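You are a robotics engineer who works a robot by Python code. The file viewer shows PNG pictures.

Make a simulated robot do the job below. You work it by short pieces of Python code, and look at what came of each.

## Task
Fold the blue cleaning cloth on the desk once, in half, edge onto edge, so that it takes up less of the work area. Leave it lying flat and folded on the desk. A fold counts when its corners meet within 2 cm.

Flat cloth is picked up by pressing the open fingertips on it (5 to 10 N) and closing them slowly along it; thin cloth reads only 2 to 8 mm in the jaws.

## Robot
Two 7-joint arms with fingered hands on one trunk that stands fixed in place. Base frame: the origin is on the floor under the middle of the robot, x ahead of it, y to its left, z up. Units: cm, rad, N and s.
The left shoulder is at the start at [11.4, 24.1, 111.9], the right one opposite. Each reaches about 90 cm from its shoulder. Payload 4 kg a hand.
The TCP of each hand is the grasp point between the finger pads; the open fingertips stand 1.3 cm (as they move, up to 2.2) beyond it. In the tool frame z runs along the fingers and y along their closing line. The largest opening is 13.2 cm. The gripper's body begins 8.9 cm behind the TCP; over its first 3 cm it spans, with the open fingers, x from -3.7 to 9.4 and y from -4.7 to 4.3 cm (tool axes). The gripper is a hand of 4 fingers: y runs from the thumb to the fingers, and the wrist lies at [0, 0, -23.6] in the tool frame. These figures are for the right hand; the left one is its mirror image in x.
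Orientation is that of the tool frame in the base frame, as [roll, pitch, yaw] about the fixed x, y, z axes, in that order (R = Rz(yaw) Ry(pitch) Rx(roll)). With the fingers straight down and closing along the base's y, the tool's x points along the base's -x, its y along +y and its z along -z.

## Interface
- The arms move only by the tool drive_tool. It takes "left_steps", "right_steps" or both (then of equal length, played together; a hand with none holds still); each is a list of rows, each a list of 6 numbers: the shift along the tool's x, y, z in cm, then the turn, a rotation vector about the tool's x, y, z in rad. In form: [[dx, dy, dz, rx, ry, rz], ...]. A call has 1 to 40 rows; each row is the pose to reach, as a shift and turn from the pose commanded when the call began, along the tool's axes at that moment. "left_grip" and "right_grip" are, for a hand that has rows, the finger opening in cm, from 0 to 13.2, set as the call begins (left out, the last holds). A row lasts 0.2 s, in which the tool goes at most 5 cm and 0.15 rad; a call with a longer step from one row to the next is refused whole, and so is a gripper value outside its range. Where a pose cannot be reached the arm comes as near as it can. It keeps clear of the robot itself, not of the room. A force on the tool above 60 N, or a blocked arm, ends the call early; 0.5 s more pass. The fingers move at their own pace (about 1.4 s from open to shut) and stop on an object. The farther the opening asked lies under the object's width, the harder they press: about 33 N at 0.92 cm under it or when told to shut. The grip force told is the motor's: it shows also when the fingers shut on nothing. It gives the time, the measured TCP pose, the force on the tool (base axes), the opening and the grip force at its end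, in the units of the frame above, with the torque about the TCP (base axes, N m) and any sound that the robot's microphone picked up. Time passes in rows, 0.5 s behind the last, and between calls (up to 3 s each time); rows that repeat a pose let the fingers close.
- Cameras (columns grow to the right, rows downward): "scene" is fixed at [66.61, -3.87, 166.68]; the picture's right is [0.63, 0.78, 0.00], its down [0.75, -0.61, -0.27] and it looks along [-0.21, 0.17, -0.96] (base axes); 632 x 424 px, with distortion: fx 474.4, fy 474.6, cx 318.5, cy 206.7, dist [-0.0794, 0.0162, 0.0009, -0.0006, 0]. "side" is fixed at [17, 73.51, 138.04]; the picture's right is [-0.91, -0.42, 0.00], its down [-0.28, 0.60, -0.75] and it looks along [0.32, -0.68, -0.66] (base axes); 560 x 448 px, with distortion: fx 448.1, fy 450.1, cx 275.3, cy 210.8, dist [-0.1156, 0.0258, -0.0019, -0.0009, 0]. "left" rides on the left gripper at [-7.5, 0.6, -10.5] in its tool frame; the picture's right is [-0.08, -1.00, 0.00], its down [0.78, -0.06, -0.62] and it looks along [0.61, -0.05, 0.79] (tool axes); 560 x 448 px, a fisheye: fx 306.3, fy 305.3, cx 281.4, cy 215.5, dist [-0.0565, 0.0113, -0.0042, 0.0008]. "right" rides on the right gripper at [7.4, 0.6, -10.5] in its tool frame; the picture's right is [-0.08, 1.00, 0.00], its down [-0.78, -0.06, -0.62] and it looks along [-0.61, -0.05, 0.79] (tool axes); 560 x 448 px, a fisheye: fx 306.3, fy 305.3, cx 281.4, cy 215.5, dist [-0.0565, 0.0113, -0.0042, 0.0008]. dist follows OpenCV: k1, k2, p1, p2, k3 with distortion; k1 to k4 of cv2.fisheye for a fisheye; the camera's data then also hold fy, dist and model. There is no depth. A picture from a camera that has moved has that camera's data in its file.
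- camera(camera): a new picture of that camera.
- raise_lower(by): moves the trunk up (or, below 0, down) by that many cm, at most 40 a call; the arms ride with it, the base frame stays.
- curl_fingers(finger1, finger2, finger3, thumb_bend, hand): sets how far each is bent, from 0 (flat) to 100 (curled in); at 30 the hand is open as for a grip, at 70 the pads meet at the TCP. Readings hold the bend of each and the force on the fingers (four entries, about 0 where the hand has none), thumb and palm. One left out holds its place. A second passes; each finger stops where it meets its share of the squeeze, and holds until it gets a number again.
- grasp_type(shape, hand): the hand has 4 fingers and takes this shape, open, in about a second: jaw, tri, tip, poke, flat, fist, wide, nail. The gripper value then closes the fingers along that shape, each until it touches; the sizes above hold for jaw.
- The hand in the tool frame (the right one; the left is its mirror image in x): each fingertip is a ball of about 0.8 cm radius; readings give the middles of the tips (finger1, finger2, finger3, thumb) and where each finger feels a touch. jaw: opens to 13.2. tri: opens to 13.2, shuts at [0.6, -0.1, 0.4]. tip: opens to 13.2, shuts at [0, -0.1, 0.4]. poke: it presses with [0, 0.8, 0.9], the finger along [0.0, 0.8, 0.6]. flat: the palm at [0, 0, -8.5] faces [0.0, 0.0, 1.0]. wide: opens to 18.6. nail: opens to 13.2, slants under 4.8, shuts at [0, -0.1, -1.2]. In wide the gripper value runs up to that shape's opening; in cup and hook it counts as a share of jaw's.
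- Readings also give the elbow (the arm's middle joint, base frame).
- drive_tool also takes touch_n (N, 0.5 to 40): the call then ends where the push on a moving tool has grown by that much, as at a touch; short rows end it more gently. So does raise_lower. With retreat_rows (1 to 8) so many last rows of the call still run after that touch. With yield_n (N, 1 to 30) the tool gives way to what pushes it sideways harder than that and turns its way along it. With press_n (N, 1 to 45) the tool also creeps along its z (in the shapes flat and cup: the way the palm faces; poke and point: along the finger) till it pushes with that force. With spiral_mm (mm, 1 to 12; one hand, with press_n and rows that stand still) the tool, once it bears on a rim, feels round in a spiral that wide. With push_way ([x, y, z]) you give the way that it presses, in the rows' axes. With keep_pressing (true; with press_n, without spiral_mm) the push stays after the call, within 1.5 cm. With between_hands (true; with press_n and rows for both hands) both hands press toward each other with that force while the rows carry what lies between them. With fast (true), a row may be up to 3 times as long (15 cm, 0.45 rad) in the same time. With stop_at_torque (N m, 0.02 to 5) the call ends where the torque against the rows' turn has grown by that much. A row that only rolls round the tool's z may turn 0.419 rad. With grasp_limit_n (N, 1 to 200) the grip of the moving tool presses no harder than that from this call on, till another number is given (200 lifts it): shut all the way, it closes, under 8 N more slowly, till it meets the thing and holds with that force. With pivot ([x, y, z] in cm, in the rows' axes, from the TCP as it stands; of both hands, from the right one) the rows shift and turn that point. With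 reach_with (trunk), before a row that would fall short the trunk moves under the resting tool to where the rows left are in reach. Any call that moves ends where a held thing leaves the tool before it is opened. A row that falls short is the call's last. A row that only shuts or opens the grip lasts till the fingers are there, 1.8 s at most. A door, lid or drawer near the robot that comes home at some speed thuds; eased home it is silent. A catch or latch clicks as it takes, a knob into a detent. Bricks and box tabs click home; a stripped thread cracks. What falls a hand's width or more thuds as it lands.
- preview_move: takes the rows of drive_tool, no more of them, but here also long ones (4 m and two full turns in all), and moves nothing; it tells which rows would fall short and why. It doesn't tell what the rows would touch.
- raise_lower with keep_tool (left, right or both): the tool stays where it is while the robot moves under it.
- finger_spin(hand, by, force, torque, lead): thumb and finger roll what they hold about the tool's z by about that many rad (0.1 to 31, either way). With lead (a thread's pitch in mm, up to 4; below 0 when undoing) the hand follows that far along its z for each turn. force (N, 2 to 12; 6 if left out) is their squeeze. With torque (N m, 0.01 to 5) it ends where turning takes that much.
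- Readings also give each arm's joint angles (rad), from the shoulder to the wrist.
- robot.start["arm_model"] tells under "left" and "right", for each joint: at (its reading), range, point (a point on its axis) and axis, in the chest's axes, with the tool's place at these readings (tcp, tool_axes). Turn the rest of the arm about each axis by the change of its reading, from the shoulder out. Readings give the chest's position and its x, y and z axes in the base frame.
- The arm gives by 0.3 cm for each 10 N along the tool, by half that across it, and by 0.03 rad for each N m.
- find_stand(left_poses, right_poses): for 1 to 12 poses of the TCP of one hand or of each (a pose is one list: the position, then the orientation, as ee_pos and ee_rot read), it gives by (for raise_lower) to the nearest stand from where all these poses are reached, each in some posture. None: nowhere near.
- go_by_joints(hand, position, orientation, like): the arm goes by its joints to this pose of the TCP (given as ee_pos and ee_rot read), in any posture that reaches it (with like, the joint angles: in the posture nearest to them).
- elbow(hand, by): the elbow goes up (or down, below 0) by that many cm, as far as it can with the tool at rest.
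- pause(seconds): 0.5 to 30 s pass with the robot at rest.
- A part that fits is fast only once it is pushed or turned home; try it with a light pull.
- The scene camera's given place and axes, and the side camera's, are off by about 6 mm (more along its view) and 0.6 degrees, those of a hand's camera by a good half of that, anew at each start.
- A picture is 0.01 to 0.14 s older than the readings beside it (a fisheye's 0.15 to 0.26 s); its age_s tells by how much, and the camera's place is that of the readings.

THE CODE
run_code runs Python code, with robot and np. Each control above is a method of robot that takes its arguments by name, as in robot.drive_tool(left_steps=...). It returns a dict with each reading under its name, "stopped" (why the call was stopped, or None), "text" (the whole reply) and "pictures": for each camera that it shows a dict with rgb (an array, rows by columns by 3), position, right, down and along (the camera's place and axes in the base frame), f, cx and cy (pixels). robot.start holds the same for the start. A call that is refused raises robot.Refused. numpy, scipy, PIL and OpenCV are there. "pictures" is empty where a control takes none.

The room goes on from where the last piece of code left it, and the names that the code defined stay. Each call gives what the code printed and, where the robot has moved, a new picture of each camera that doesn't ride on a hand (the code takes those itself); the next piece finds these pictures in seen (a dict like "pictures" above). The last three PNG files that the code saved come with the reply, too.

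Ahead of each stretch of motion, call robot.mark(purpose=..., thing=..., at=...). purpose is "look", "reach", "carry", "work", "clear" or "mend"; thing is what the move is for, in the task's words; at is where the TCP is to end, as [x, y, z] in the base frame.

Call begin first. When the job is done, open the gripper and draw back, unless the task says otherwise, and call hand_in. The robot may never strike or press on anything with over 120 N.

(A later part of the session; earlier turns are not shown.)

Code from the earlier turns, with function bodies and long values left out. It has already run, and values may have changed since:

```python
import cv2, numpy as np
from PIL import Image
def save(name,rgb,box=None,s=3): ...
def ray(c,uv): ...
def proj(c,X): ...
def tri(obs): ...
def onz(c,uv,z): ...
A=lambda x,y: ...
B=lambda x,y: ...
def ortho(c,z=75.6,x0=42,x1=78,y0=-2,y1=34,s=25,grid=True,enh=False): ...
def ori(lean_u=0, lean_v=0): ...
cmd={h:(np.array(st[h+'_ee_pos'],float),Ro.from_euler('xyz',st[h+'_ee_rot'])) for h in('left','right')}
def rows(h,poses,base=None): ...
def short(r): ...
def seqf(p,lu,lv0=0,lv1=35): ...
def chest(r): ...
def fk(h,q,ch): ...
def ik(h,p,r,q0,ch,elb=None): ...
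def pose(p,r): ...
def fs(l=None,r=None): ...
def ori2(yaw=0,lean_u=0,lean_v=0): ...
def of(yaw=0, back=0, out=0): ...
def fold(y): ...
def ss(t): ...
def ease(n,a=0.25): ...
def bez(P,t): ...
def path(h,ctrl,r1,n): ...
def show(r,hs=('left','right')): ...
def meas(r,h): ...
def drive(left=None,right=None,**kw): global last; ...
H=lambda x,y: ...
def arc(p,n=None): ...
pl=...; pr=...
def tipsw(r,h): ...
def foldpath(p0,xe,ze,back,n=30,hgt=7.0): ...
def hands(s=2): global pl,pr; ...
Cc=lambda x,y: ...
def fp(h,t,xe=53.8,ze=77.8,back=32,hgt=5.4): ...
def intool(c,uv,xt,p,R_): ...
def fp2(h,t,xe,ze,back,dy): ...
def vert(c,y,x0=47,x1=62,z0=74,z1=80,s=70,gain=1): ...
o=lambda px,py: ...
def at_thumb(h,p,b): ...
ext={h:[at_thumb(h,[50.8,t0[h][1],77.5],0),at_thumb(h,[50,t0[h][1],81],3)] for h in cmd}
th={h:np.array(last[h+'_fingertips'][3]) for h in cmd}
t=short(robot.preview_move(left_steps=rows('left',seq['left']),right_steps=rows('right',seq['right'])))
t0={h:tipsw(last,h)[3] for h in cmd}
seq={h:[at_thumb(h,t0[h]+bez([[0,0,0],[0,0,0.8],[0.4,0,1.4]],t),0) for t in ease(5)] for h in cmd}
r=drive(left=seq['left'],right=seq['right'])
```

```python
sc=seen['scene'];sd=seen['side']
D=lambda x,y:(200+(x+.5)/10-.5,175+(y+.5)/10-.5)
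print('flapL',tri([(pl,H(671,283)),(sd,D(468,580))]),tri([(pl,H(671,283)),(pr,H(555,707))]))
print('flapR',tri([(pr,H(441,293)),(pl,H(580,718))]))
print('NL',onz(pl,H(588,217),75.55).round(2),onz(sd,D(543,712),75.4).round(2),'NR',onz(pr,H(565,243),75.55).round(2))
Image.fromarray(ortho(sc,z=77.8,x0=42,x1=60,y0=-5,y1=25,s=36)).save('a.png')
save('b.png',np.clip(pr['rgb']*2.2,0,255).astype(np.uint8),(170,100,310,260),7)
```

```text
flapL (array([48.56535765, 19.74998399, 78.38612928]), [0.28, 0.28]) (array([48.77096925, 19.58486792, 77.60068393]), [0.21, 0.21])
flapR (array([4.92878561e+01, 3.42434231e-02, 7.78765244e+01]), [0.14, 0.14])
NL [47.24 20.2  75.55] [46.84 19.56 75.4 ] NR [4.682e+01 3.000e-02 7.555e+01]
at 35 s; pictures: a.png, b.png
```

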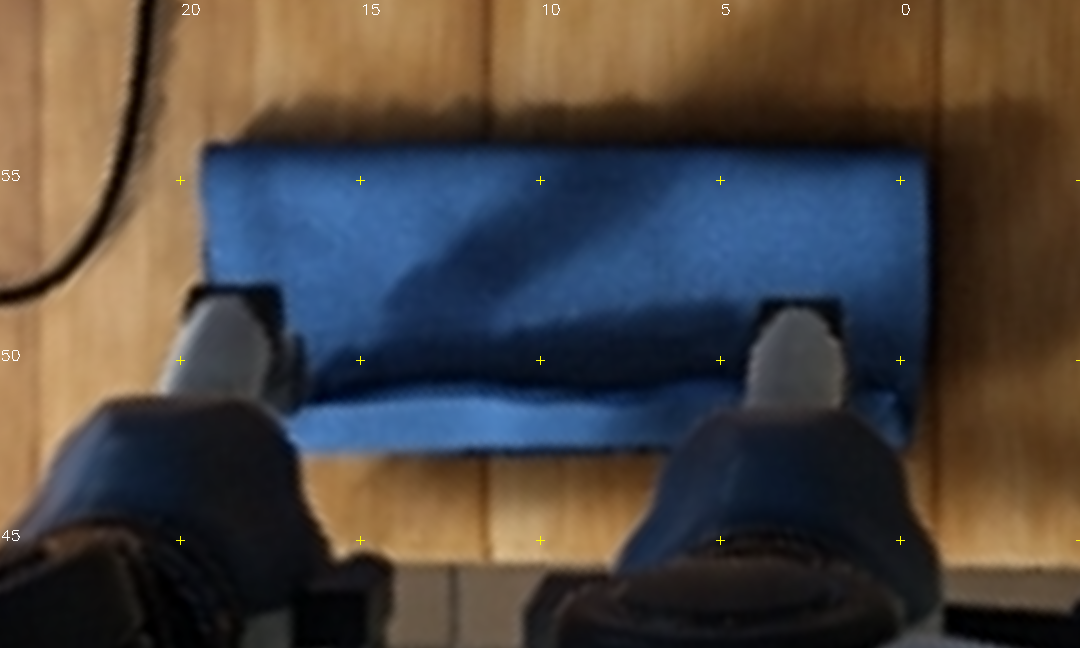

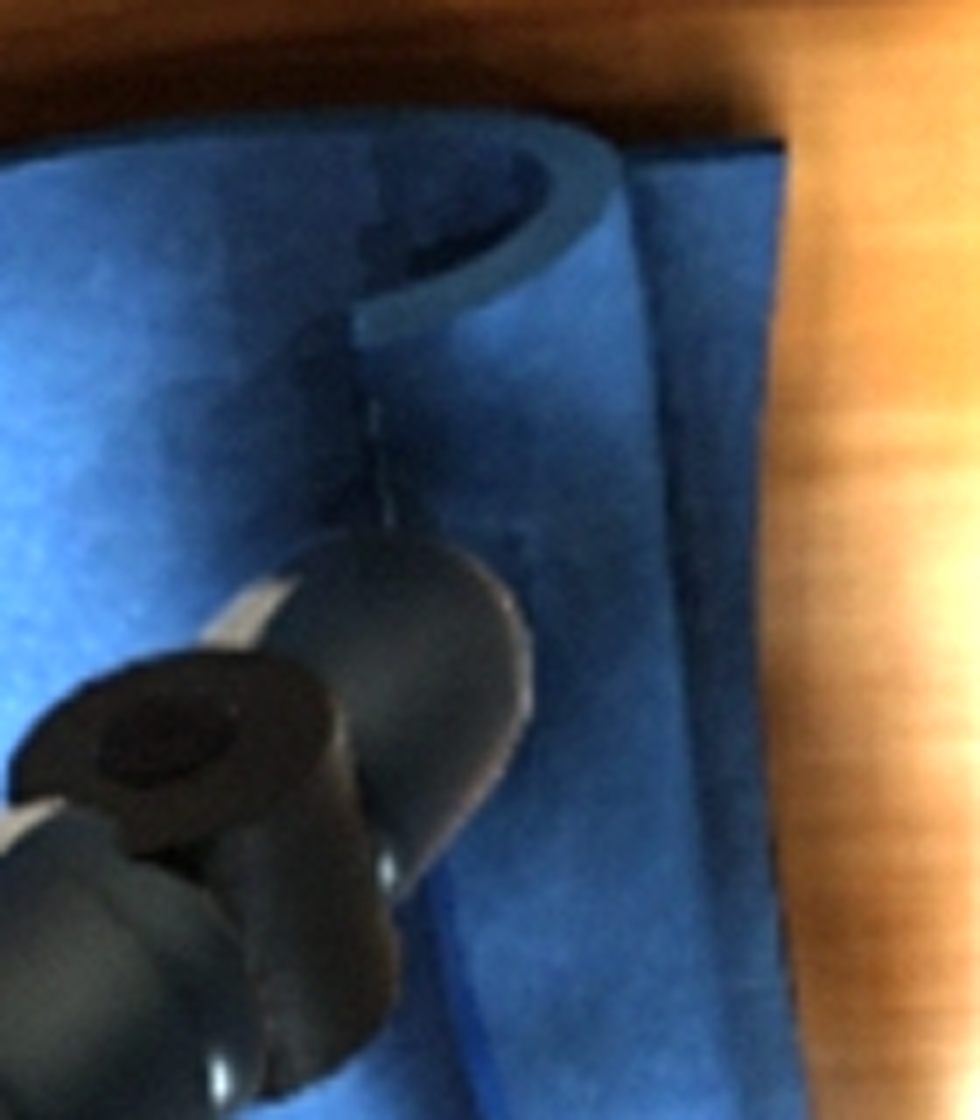

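```python
from scipy.interpolate import CubicSpline
for h in cmd: cmd[h]=meas(last,h)
t0={h:tipsw(last,h)[3] for h in cmd}
way={'right':[(50.45,78.7),(50.8,78.25),(50.4,77.8),(49.2,77.75),(47.7,77.8),(46.3,77.85)],'left':[(50.15,78.4),(50.35,78.1),(50.1,77.8),(49.1,77.75),(47.7,77.8),(46.3,77.85)]}
seq={}
for h in cmd:
    W=np.array([t0[h]]+[[x,t0[h][1],z] for x,z in way[h]]);cs=CubicSpline(np.linspace(0,1,len(W)),W,bc_type='clamped')
    seq[h]=[at_thumb(h,cs(t),0) for t in np.linspace(0,1,16)[1:]]
t=short(robot.preview_move(left_steps=rows('left',seq['left']),right_steps=rows('right',seq['right'])));print(t)
if t.startswith('every'):
    robot.mark(purpose='mend',thing='blue cleaning cloth',at=[float(a) for a in seq['left'][-1][0]])
    r=drive(left=seq['left'],right=seq['right']);show(r);print(tipsw(r,'left')[3],tipsw(r,'right')[3])
    hands()
    save('c.png',robot.camera(camera='side')['pictures']['side']['rgb'],(200,175,300,255),10)
```

```text
every row is in reach
t 38.1 stopped None []
left [43.43, 17.03, 78.22] [-3.134, -0.004, -1.562] F [0.5, -0.5, 0.3] w 3.77 gf 0.1 ff [0.1, 0.0, 0.0, 0.1, 0.0, 0.0] tips [[-2.3, 2.63, 0.46], [0.02, 2.58, 0.49], [2.29, 2.63, 0.49], [-0.01, -2.84, 0.26]]
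right [43.44, 2.48, 78.25] [-3.135, -0.001, -1.562] F [-0.2, -0.5, 0.5] w 3.56 gf 0.1 ff [0.1, 0.0, 0.1, 0.0, 0.0, 0.0] tips [[2.26, 2.57, 0.42], [0.04, 2.65, 0.42], [-2.33, 2.6, 0.54], [0.01, -2.83, 0.38]]
[46.27170269 17.06404374 77.98153233] [46.27242525  2.49455385 77.88867551]
at 38 s; pictures: scene, side, a.png, b.png, c.png
```

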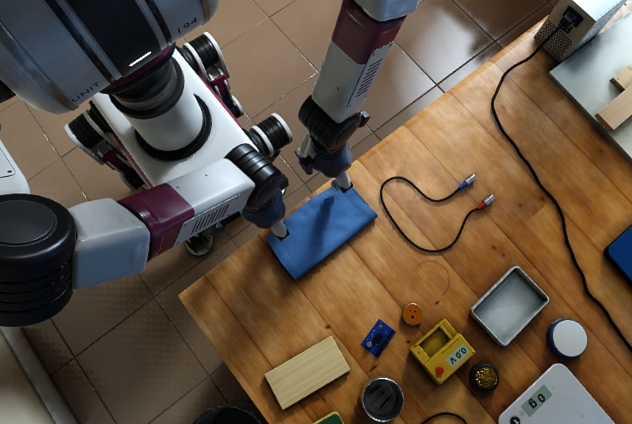

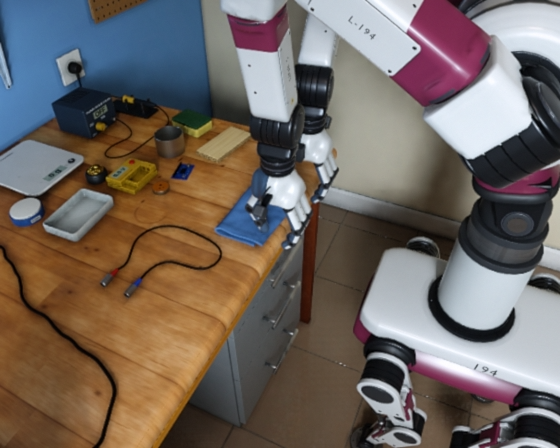

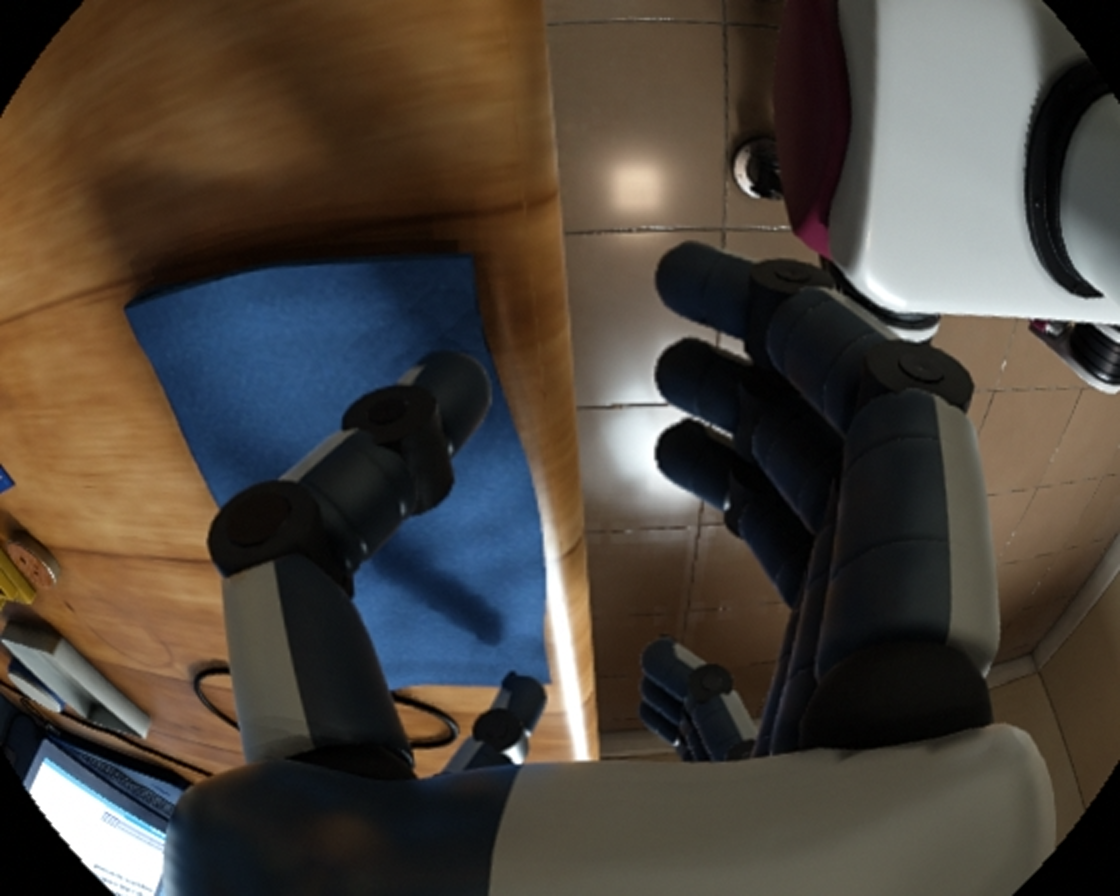

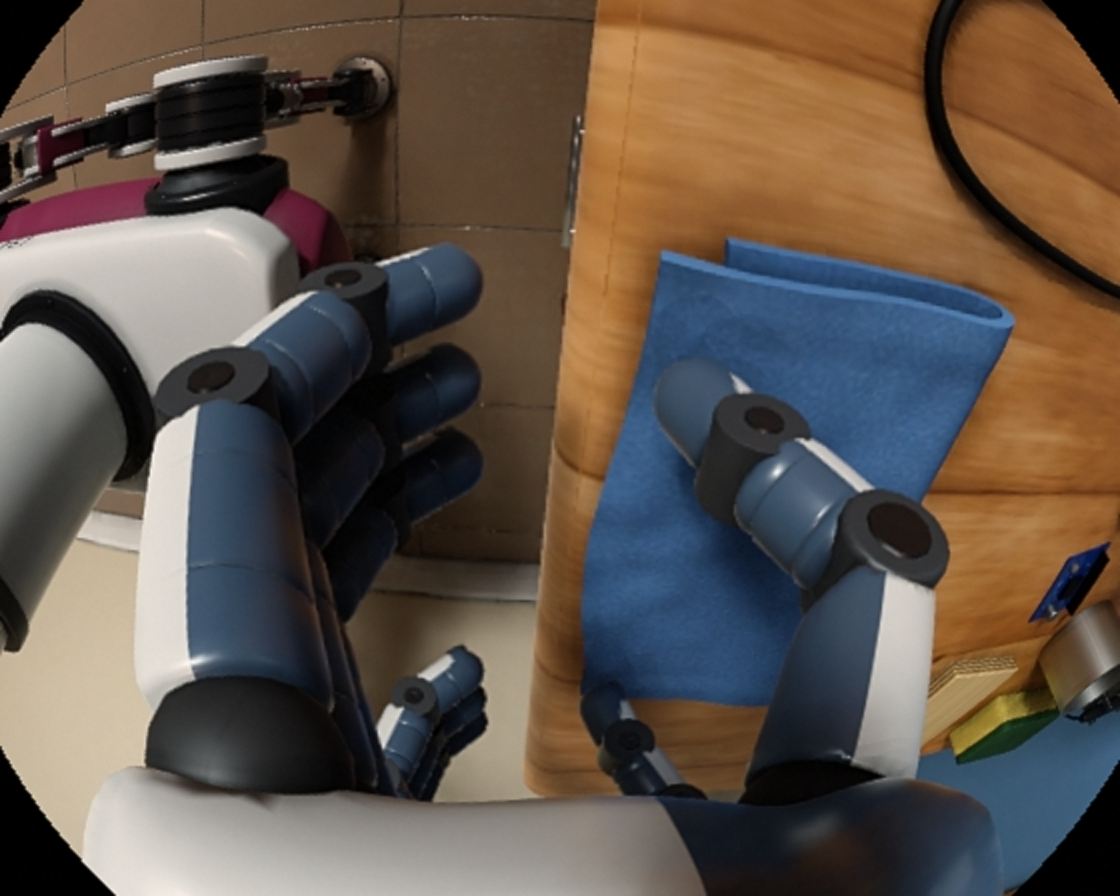

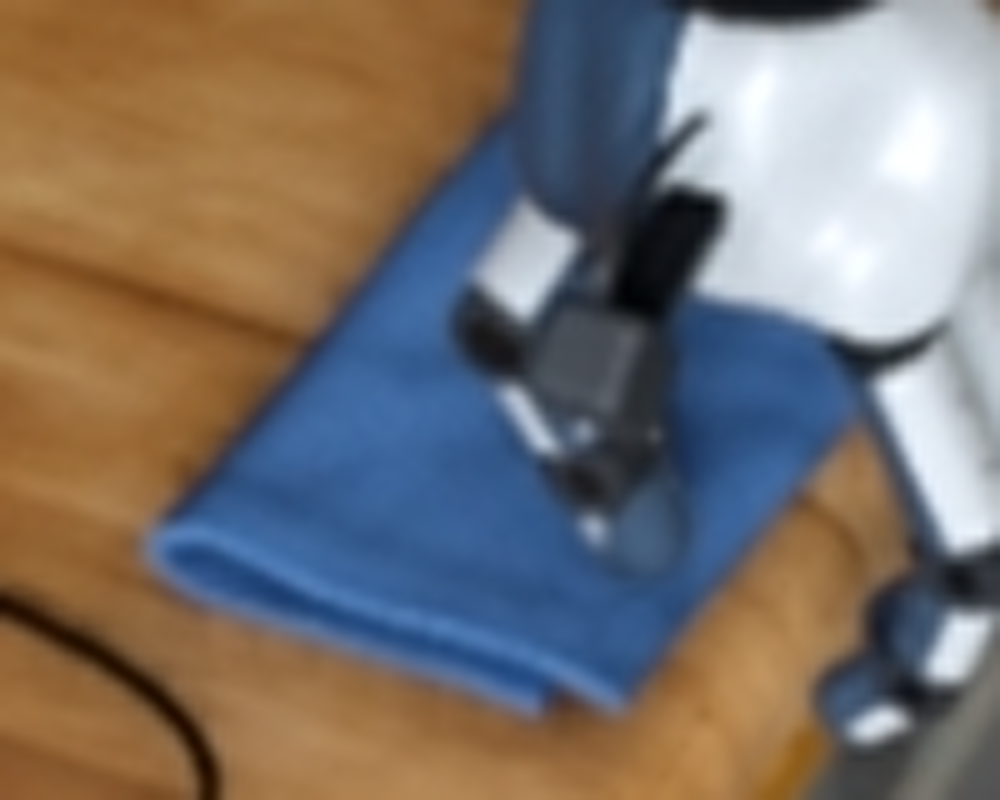

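```python
sc=seen['scene'];sd=seen['side']
for z in(75.6,76.0): print(z,'topL',onz(pl,H(662,252),z).round(2),onz(sd,D(626,706),z).round(2),'topR',onz(pr,H(472,257),z).round(2))
print('lowL',onz(pl,H(727,241),75.5).round(2),onz(sd,D(543,708),75.5).round(2))
print('topL',tri([(pl,H(662,252)),(pr,H(551,683))]),tri([(pl,H(662,252)),(sd,D(626,706))]),'lowL',tri([(pl,H(727,241)),(sd,D(543,708))]))
print('foldL',onz(pl,H(1014,320),76.3).round(2),'foldR',onz(pr,H(124,308),76.3).round(2))
Image.fromarray(ortho(sc,z=75.9,x0=42,x1=60,y0=-5,y1=25,s=36)).save('a.png')
save('b.png',pl['rgb'],(310,100,410,170),10)
save('c.png',np.clip(pr['rgb']*2.2,0,255).astype(np.uint8),(170,105,270,175),10)
```

```text
75.6 topL [45.53 19.68 75.6 ] [45.35 18.9  75.6 ] topR [4.532e+01 1.000e-02 7.560e+01]
76.0 topL [45.44 19.83 76.  ] [45.17 19.25 76.  ] topR [45.24 -0.14 76.  ]
lowL [47.05 20.14 75.5 ] [46.84 19.55 75.5 ]
topL (array([45.33151418, 19.65135326, 75.49254607]), [0.22, 0.22]) (array([45.05918435, 19.99566251, 76.73862322]), [0.25, 0.25]) lowL (array([46.53509505, 20.44079504, 76.51785936]), [0.18, 0.18])
foldL [56.18 19.93 76.3 ] foldR [55.43 -0.45 76.3 ]
at 38 s; pictures: a.png, b.png, c.png
```

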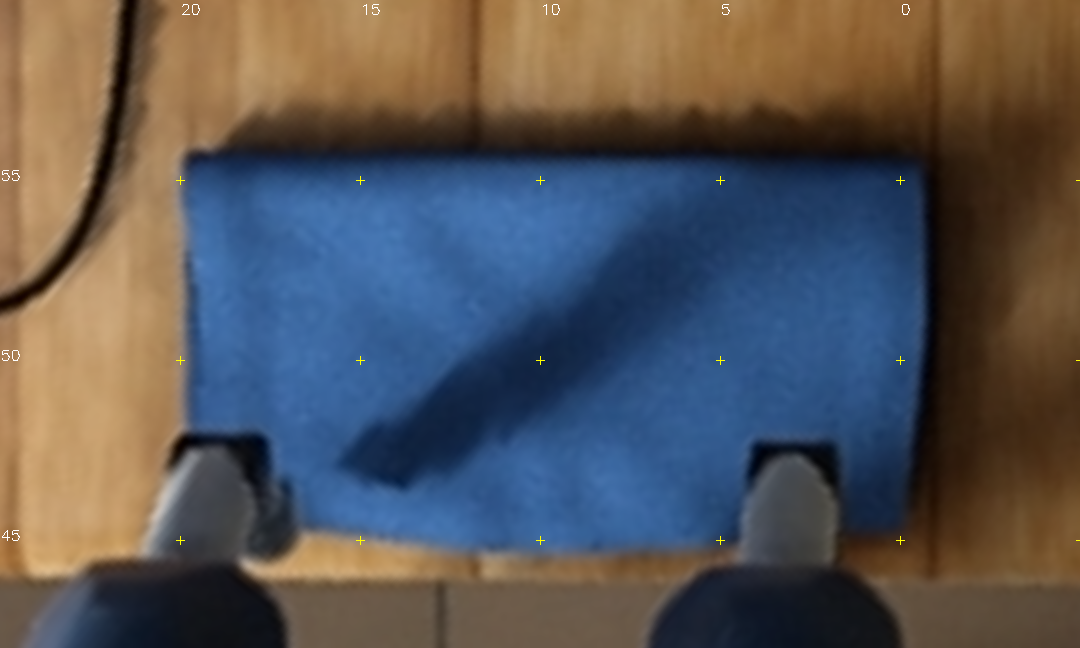

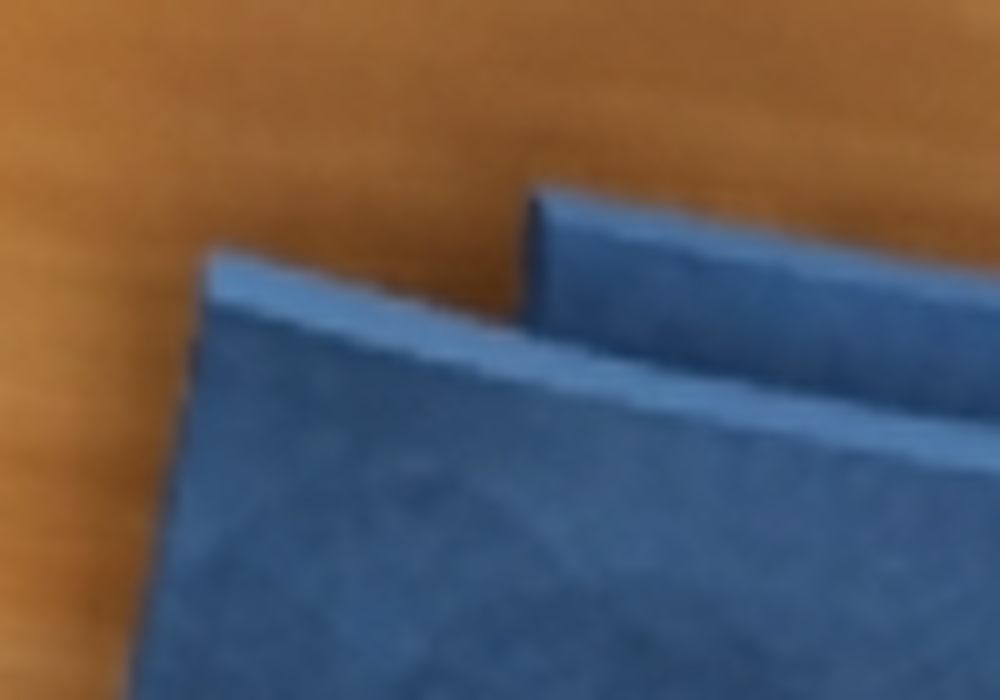

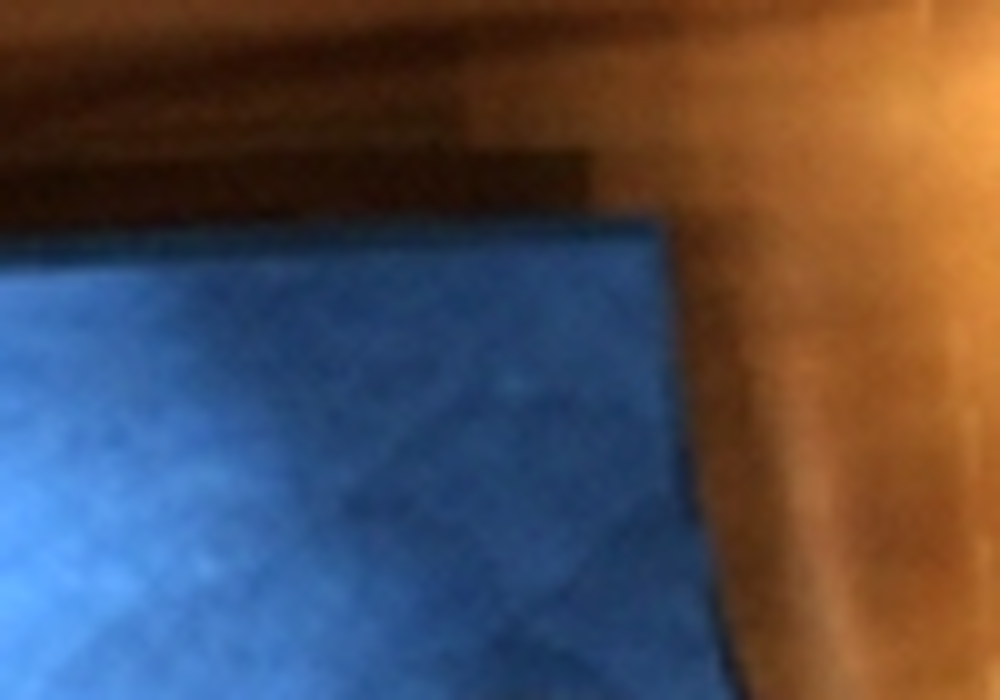

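```python
for h in cmd: cmd[h]=meas(last,h)
fi={h:np.array(last[h+'_fingertips'][:3]).mean(0) for h in cmd}
def at_f(h,p,b):
    R_=of(0.5,b);return (np.array(p)-R_.apply(fi[h]),R_)
f0={h:tipsw(last,h)[:3].mean(0) for h in cmd}
yy={'left':16.9,'right':2.6}
seq={h:[at_f(h,bez([f0[h],f0[h]+[3,0,2.2],[53.0,yy[h],80.5],[53.5,yy[h],77.1]],t),4*t) for t in ease(13)] for h in cmd}
ext={h:[at_f(h,[55.5,yy[h],77.05],4)] for h in cmd}
t=short(robot.preview_move(left_steps=rows('left',seq['left']+ext['left']),right_steps=rows('right',seq['right']+ext['right'])));print(t)
if t.startswith('every'):
    robot.mark(purpose='mend',thing='blue cleaning cloth',at=[float(a) for a in ext['left'][-1][0]])
    r=drive(left=seq['left'],right=seq['right']);show(r);print(tipsw(r,'left').round(2),tipsw(r,'right').round(2))
    hands()
    save('c.png',robot.camera(camera='side')['pictures']['side']['rgb'],(200,175,300,255),10)
```

```text
every row is in reach
t 41.2 stopped None []
left [56.11, 16.83, 77.79] [-3.074, 0.004, -1.561] F [-0.5, 0.2, -0.4] w 3.77 gf 0.1 ff [0.0, 0.0, 0.0, 0.1, 0.0, 0.0] tips [[-2.3, 2.63, 0.46], [0.02, 2.58, 0.49], [2.29, 2.63, 0.49], [-0.01, -2.84, 0.26]]
right [56.09, 2.67, 77.78] [-3.075, -0.002, -1.56] F [0.0, 0.3, -0.3] w 3.56 gf 0.1 ff [0.0, 0.1, 0.0, 0.0, 0.0, 0.0] tips [[2.26, 2.57, 0.42], [0.04, 2.65, 0.42], [-2.33, 2.6, 0.54], [0.01, -2.83, 0.38]]
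[[53.49 19.11 77.16]
 [53.57 16.79 77.13]
 [53.54 14.52 77.11]
 [58.96 16.87 77.72]] [[53.58  0.38 77.19]
 [53.47  2.6  77.18]
 [53.51  4.97 77.06]
 [58.94  2.69 77.59]]
at 41 s; pictures: scene, side, a.png, b.png, c.png
```

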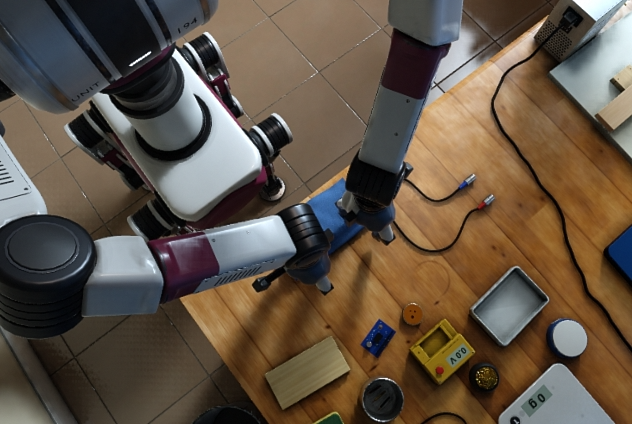

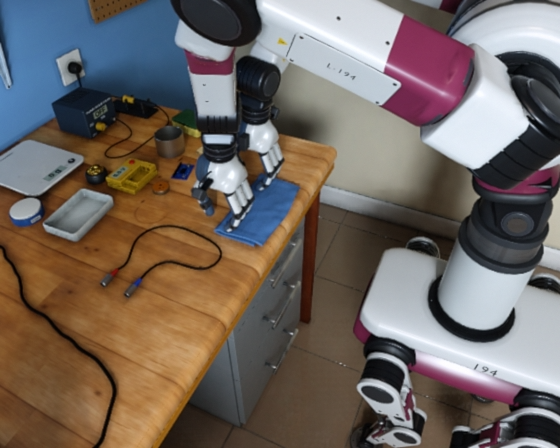

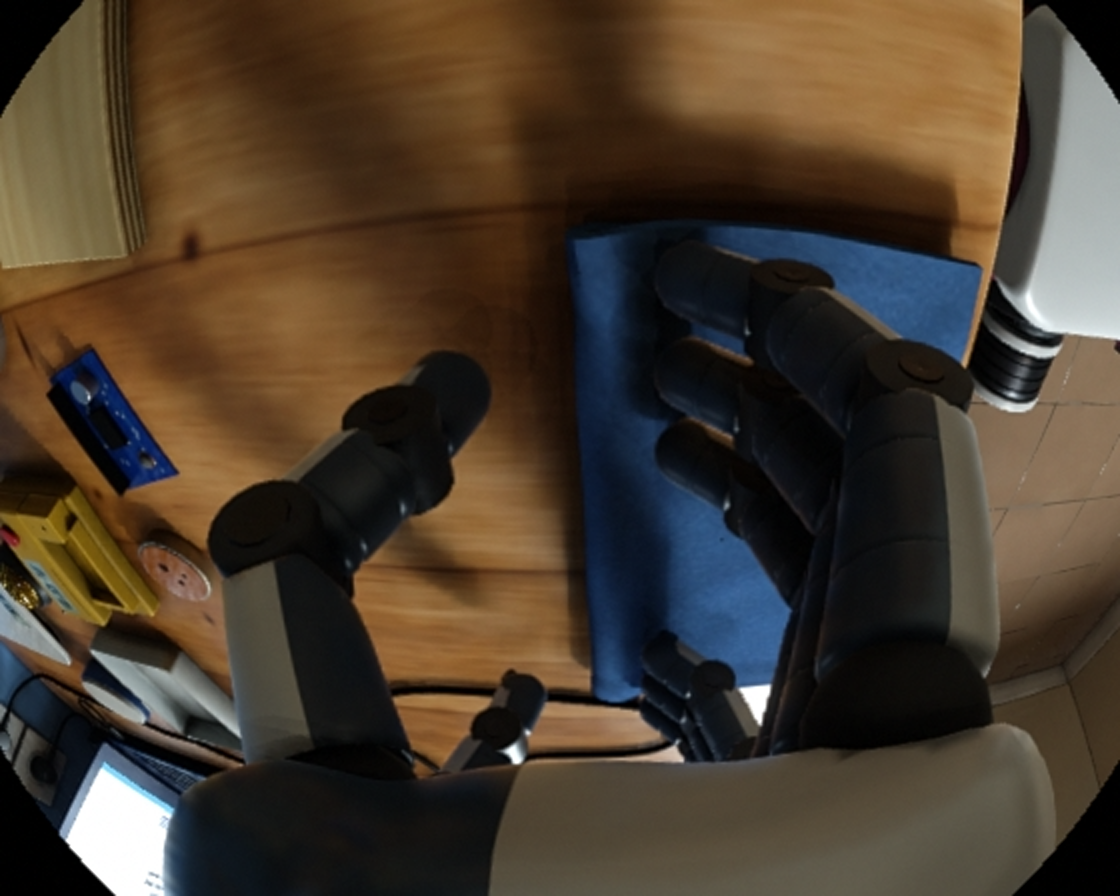

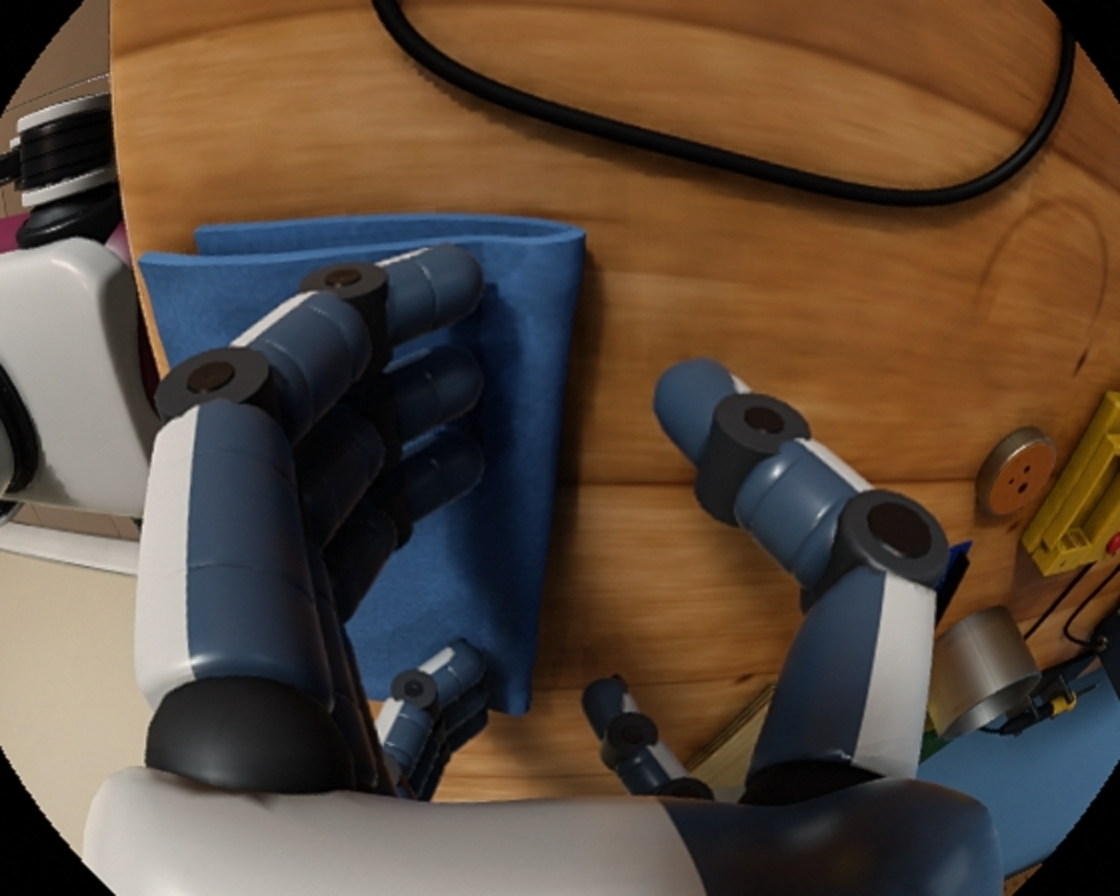

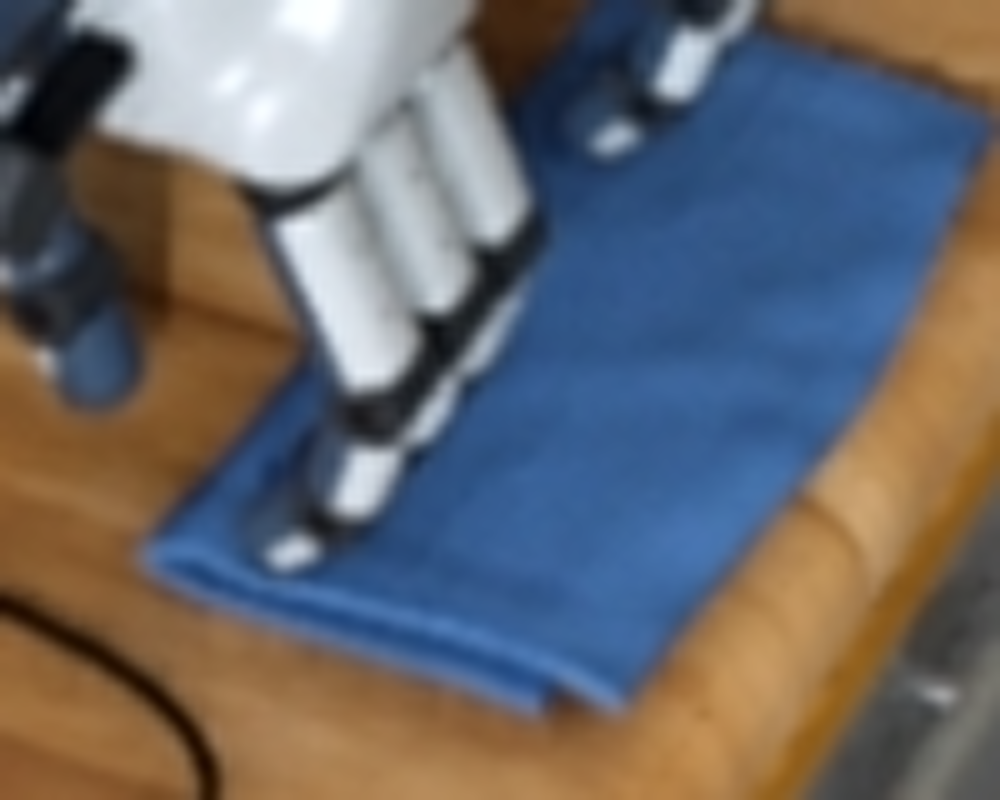

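```python
for h in cmd: cmd[h]=meas(last,h)
seq={h:[(cmd[h][0]+np.array([1.4,0.15,0])*t,cmd[h][1]) for t in ease(7)] for h in cmd}
r=drive(left=seq['left'],right=seq['right']);show(r);print(tipsw(r,'left').round(2),tipsw(r,'right').round(2))
hands()
save('c.png',robot.camera(camera='side')['pictures']['side']['rgb'],(200,175,300,255),10)
```

```text
t 43.0 stopped None []
left [57.56, 17.06, 77.66] [-3.074, 0.004, -1.561] F [0.0, 1.2, -0.4] w 3.77 gf 0.1 ff [0.0, 0.0, 0.1, 0.0, 0.0, 0.1] tips [[-2.3, 2.63, 0.46], [0.02, 2.58, 0.49], [2.29, 2.63, 0.49], [-0.01, -2.84, 0.26]]
right [57.59, 2.63, 77.66] [-3.075, -0.002, -1.562] F [0.4, -0.7, -0.5] w 3.56 gf 0.1 ff [0.1, 0.0, 0.0, 0.0, 0.0, 0.1] tips [[2.26, 2.57, 0.42], [0.04, 2.65, 0.42], [-2.33, 2.6, 0.54], [0.01, -2.83, 0.38]]
[[54.94 19.34 77.03]
 [55.02 17.02 77.  ]
 [54.99 14.75 76.98]
 [60.41 17.1  77.59]] [[55.07  0.35 77.07]
 [54.97  2.57 77.06]
 [55.01  4.94 76.94]
 [60.44  2.64 77.47]]
at 43 s; pictures: scene, side, a.png, b.png, c.png
```

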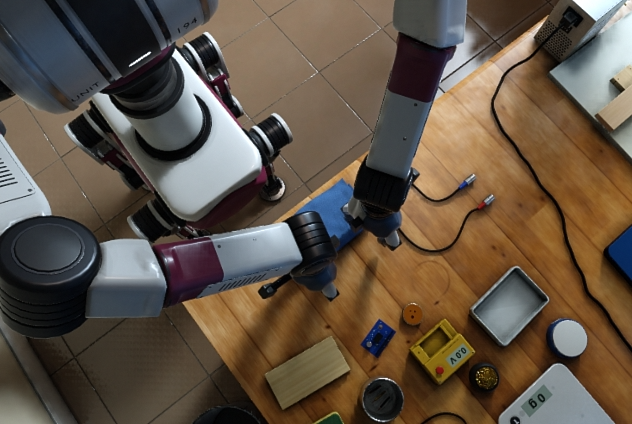

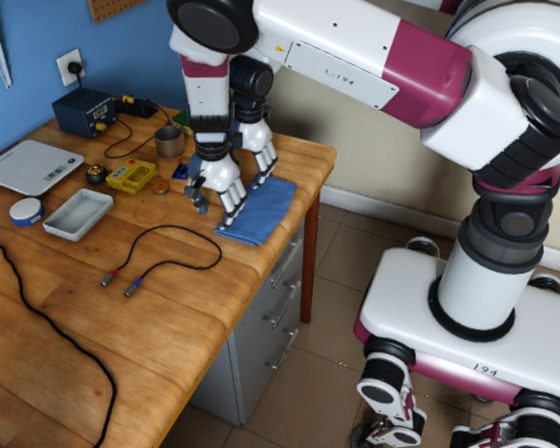

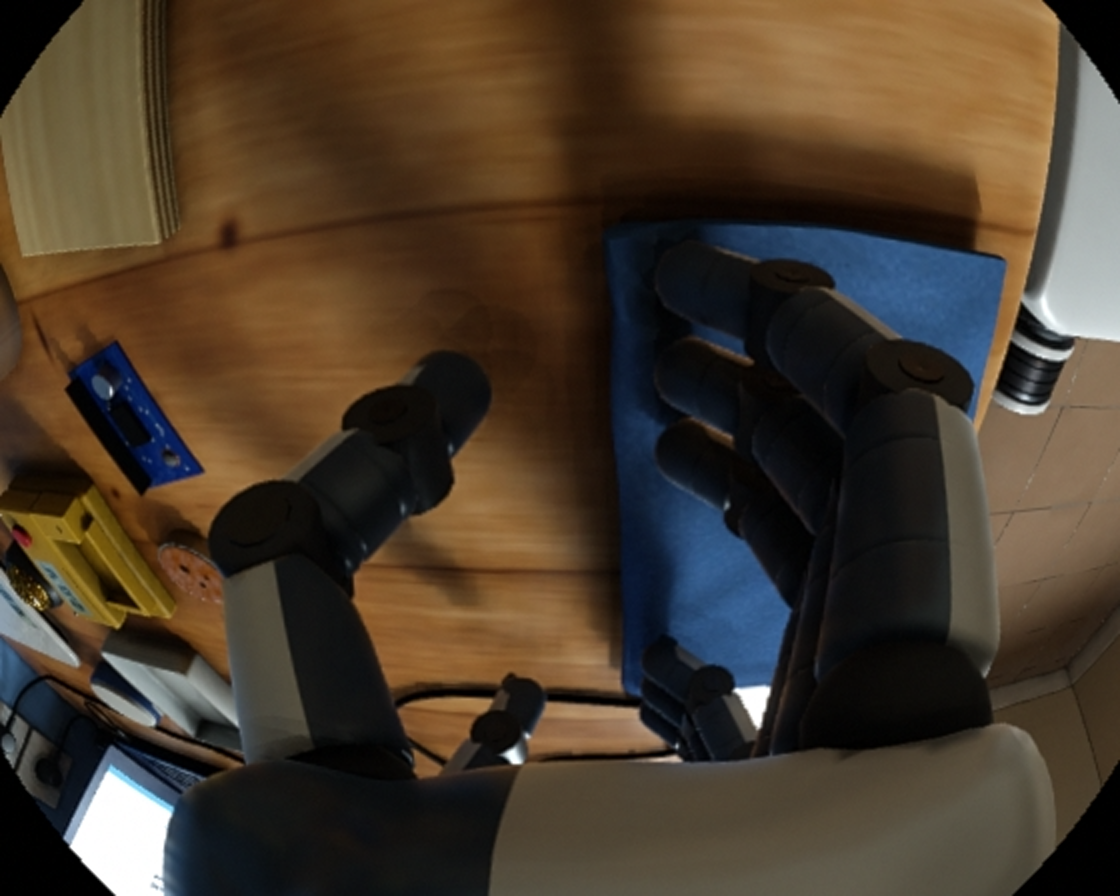

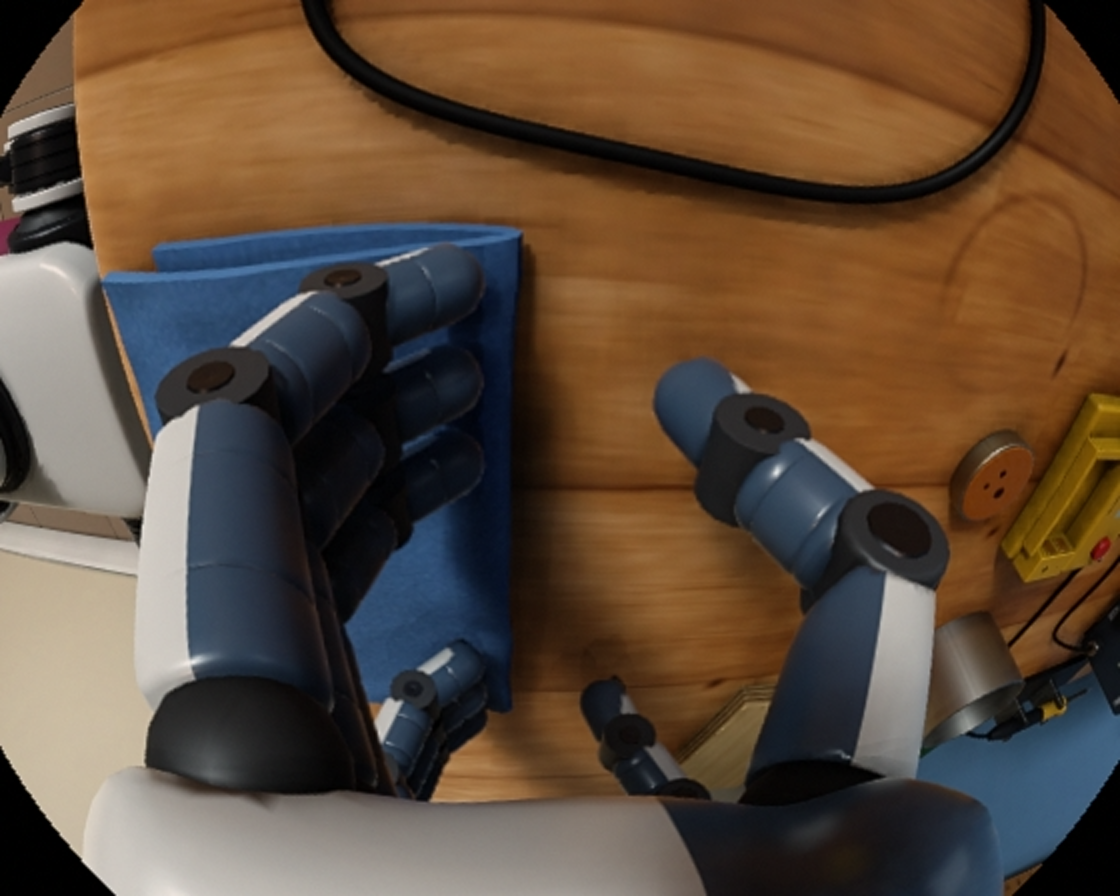

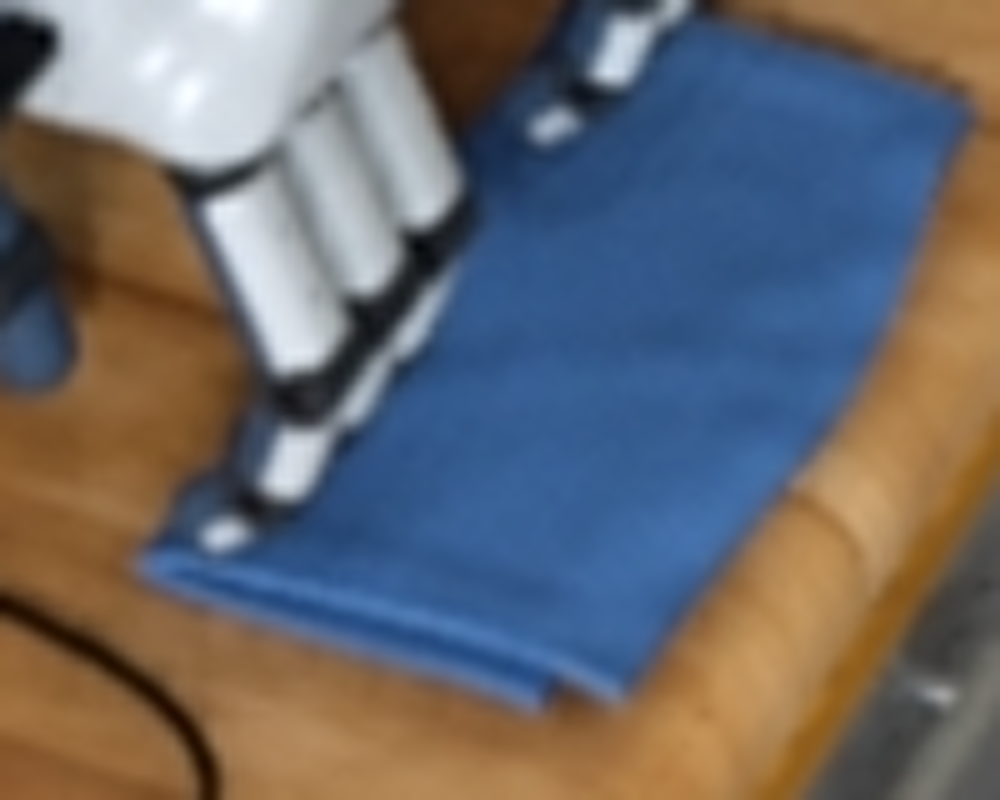

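```python
sc=seen['scene'];sd=seen['side']
print('topL',onz(pl,H(102,277),75.7).round(2),onz(sd,D(622,700),75.7).round(2),'lowL',onz(pl,H(153,247),75.4).round(2),onz(sd,D(541,707),75.4).round(2))
print('topR',onz(pr,H(1006,260),75.8).round(2),onz(sd,D(972,105),75.8).round(2),'fold R',onz(pr,H(604,235),76).round(2),'fold L',onz(pl,H(523,233),76).round(2))
save('a.png',pl['rgb'],(40,100,140,170),10)
save('b.png',np.clip(pr['rgb']*2.2,0,255).astype(np.uint8),(420,95,520,165),10)
save('c.png',sd['rgb'],(240,160,320,220),12)
```

```text
topL [45.49 19.51 75.7 ] [45.44 18.87 75.7 ] lowL [47.26 20.06 75.4 ] [46.93 19.45 75.4 ]
topR [46.45 -0.35 75.8 ] [46.56 -1.24 75.8 ] fold R [56.62 -0.43 76.  ] fold L [56.56 20.28 76.  ]
at 43 s; pictures: a.png, b.png, c.png
```

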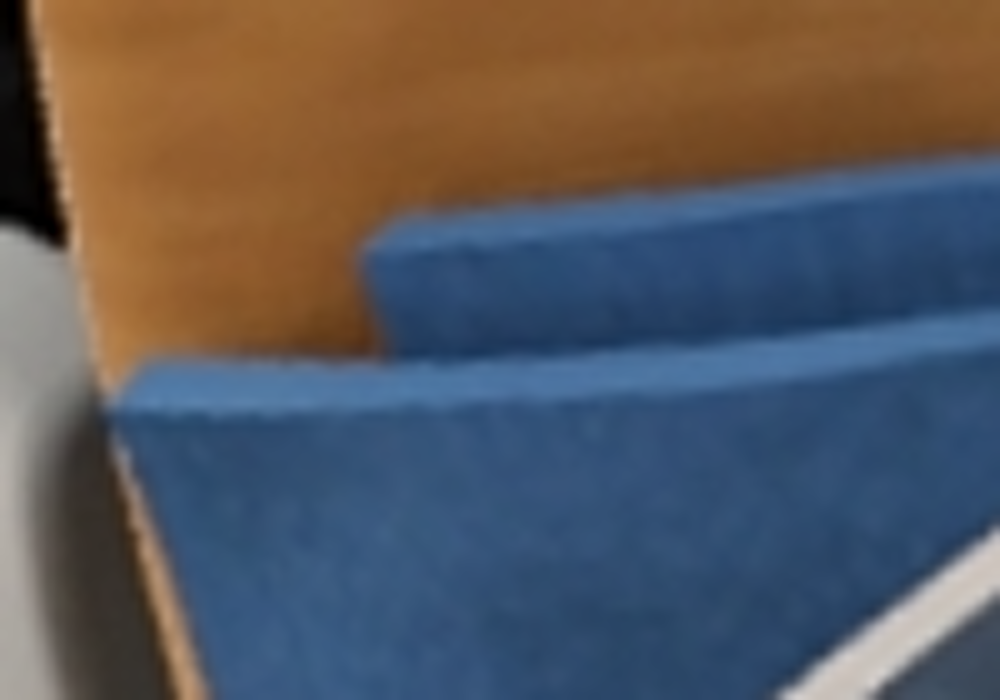

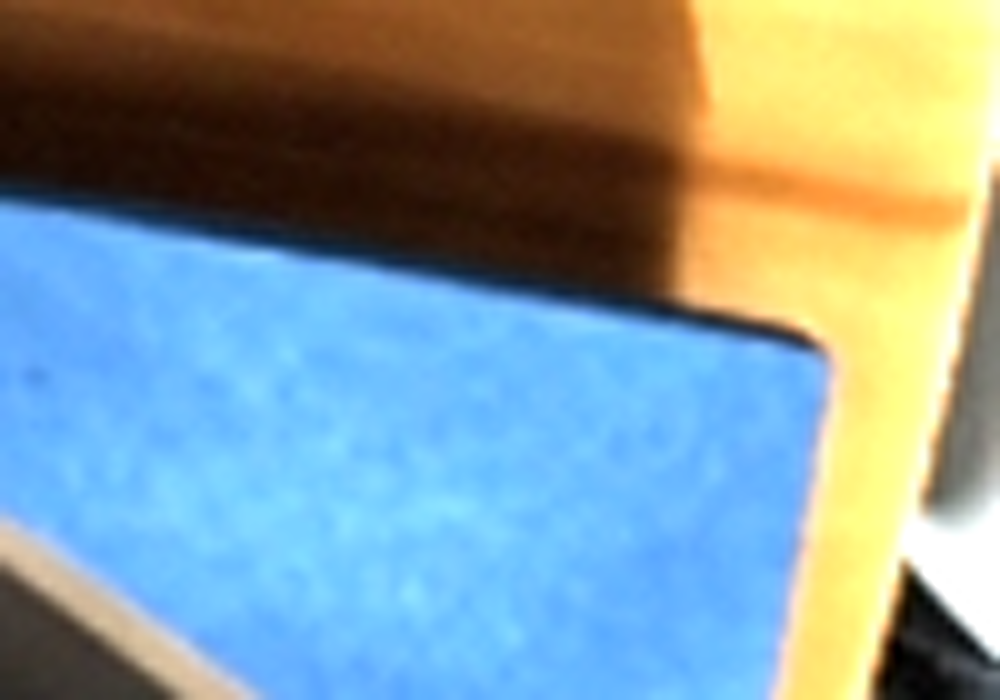

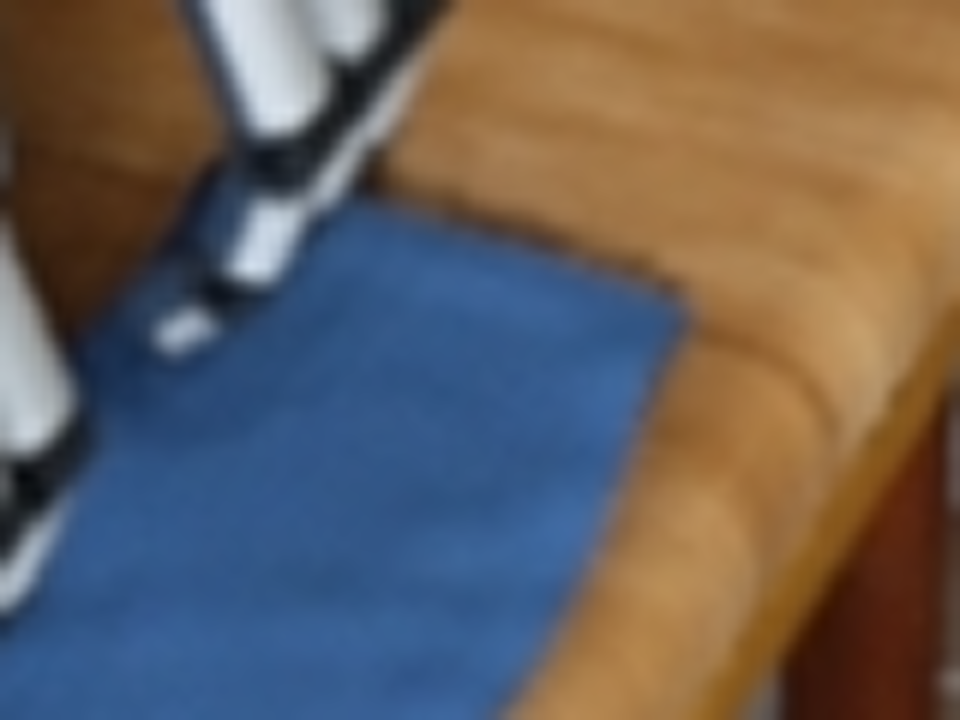

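```python
for h in cmd: cmd[h]=meas(last,h)
eL=np.array([54.,28.,89.]);eR=np.array([53.,-10.,89.])
robot.mark(purpose='clear',thing='blue cleaning cloth',at=[54.,28.,89.])
seq={h:[(cmd[h][0]+np.array([0,0,2.5])*t,cmd[h][1]) for t in ease(4)] for h in cmd}
r=drive(left=seq['left'],right=seq['right']);show(r)
pl1=robot.camera(camera='left')['pictures']['left'];pr1=robot.camera(camera='right')['pictures']['right']
a=path('left',[cmd['left'][0]+[0,2,5],eL],of(0,4),11);c=path('right',[cmd['right'][0]+[0,-2,5],eR],of(0,4),11)
t=short(robot.preview_move(left_steps=rows('left',a),right_steps=rows('right',c)));print(t)
if t.startswith('every'):
    r=drive(left=a,right=c,left_grip=13.2,right_grip=13.2);show(r)
hands()
Image.fromarray(np.hstack([cv2.resize(pl1['rgb'][70:200,40:300],None,fx=3,fy=3,interpolation=cv2.INTER_CUBIC),cv2.resize(pr1['rgb'][70:200,270:530],None,fx=3,fy=3,interpolation=cv2.INTER_CUBIC)])).save('c.png')
```

```text
t 44.4 stopped None []
left [57.56, 17.03, 80.19] [-3.073, 0.006, -1.563] F [-0.6, 0.0, -0.2] w 3.77 gf 0.0 ff [0.0, 0.0, 0.0, 0.0, 0.0, 0.0] tips [[-2.3, 2.63, 0.46], [0.02, 2.58, 0.49], [2.29, 2.63, 0.49], [-0.01, -2.84, 0.26]]
right [57.4, 2.67, 80.19] [-3.075, -0.002, -1.56] F [0.0, -0.4, -0.3] w 3.56 gf 0.2 ff [0.0, 0.0, 0.0, 0.0, 0.0, 0.0] tips [[2.26, 2.57, 0.42], [0.04, 2.65, 0.42], [-2.33, 2.6, 0.54], [0.01, -2.83, 0.38]]
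every row is in reach
t 47.1 stopped None []
left [54.04, 28.09, 89.05] [-3.068, 0.0, -1.572] F [0.5, 0.1, 0.7] w 13.16 gf 0.1 ff [0.0, 0.1, 0.1, 0.0, 0.1, 0.1] tips [[-2.33, 7.39, 0.52], [-0.08, 7.45, 0.57], [2.32, 7.45, 0.54], [-0.07, -7.58, 0.45]]
right [53.11, -9.95, 88.95] [-3.071, 0.003, -1.568] F [0.3, 0.7, 0.3] w 13.1 gf 0.1 ff [0.0, 0.0, 0.1, 0.0, 0.0, 0.0] tips [[2.31, 7.4, 0.52], [0.05, 7.43, 0.58], [-2.33, 7.46, 0.56], [0.05, -7.56, 0.37]]
at 47 s; pictures: scene, side, a.png, b.png, c.png
```

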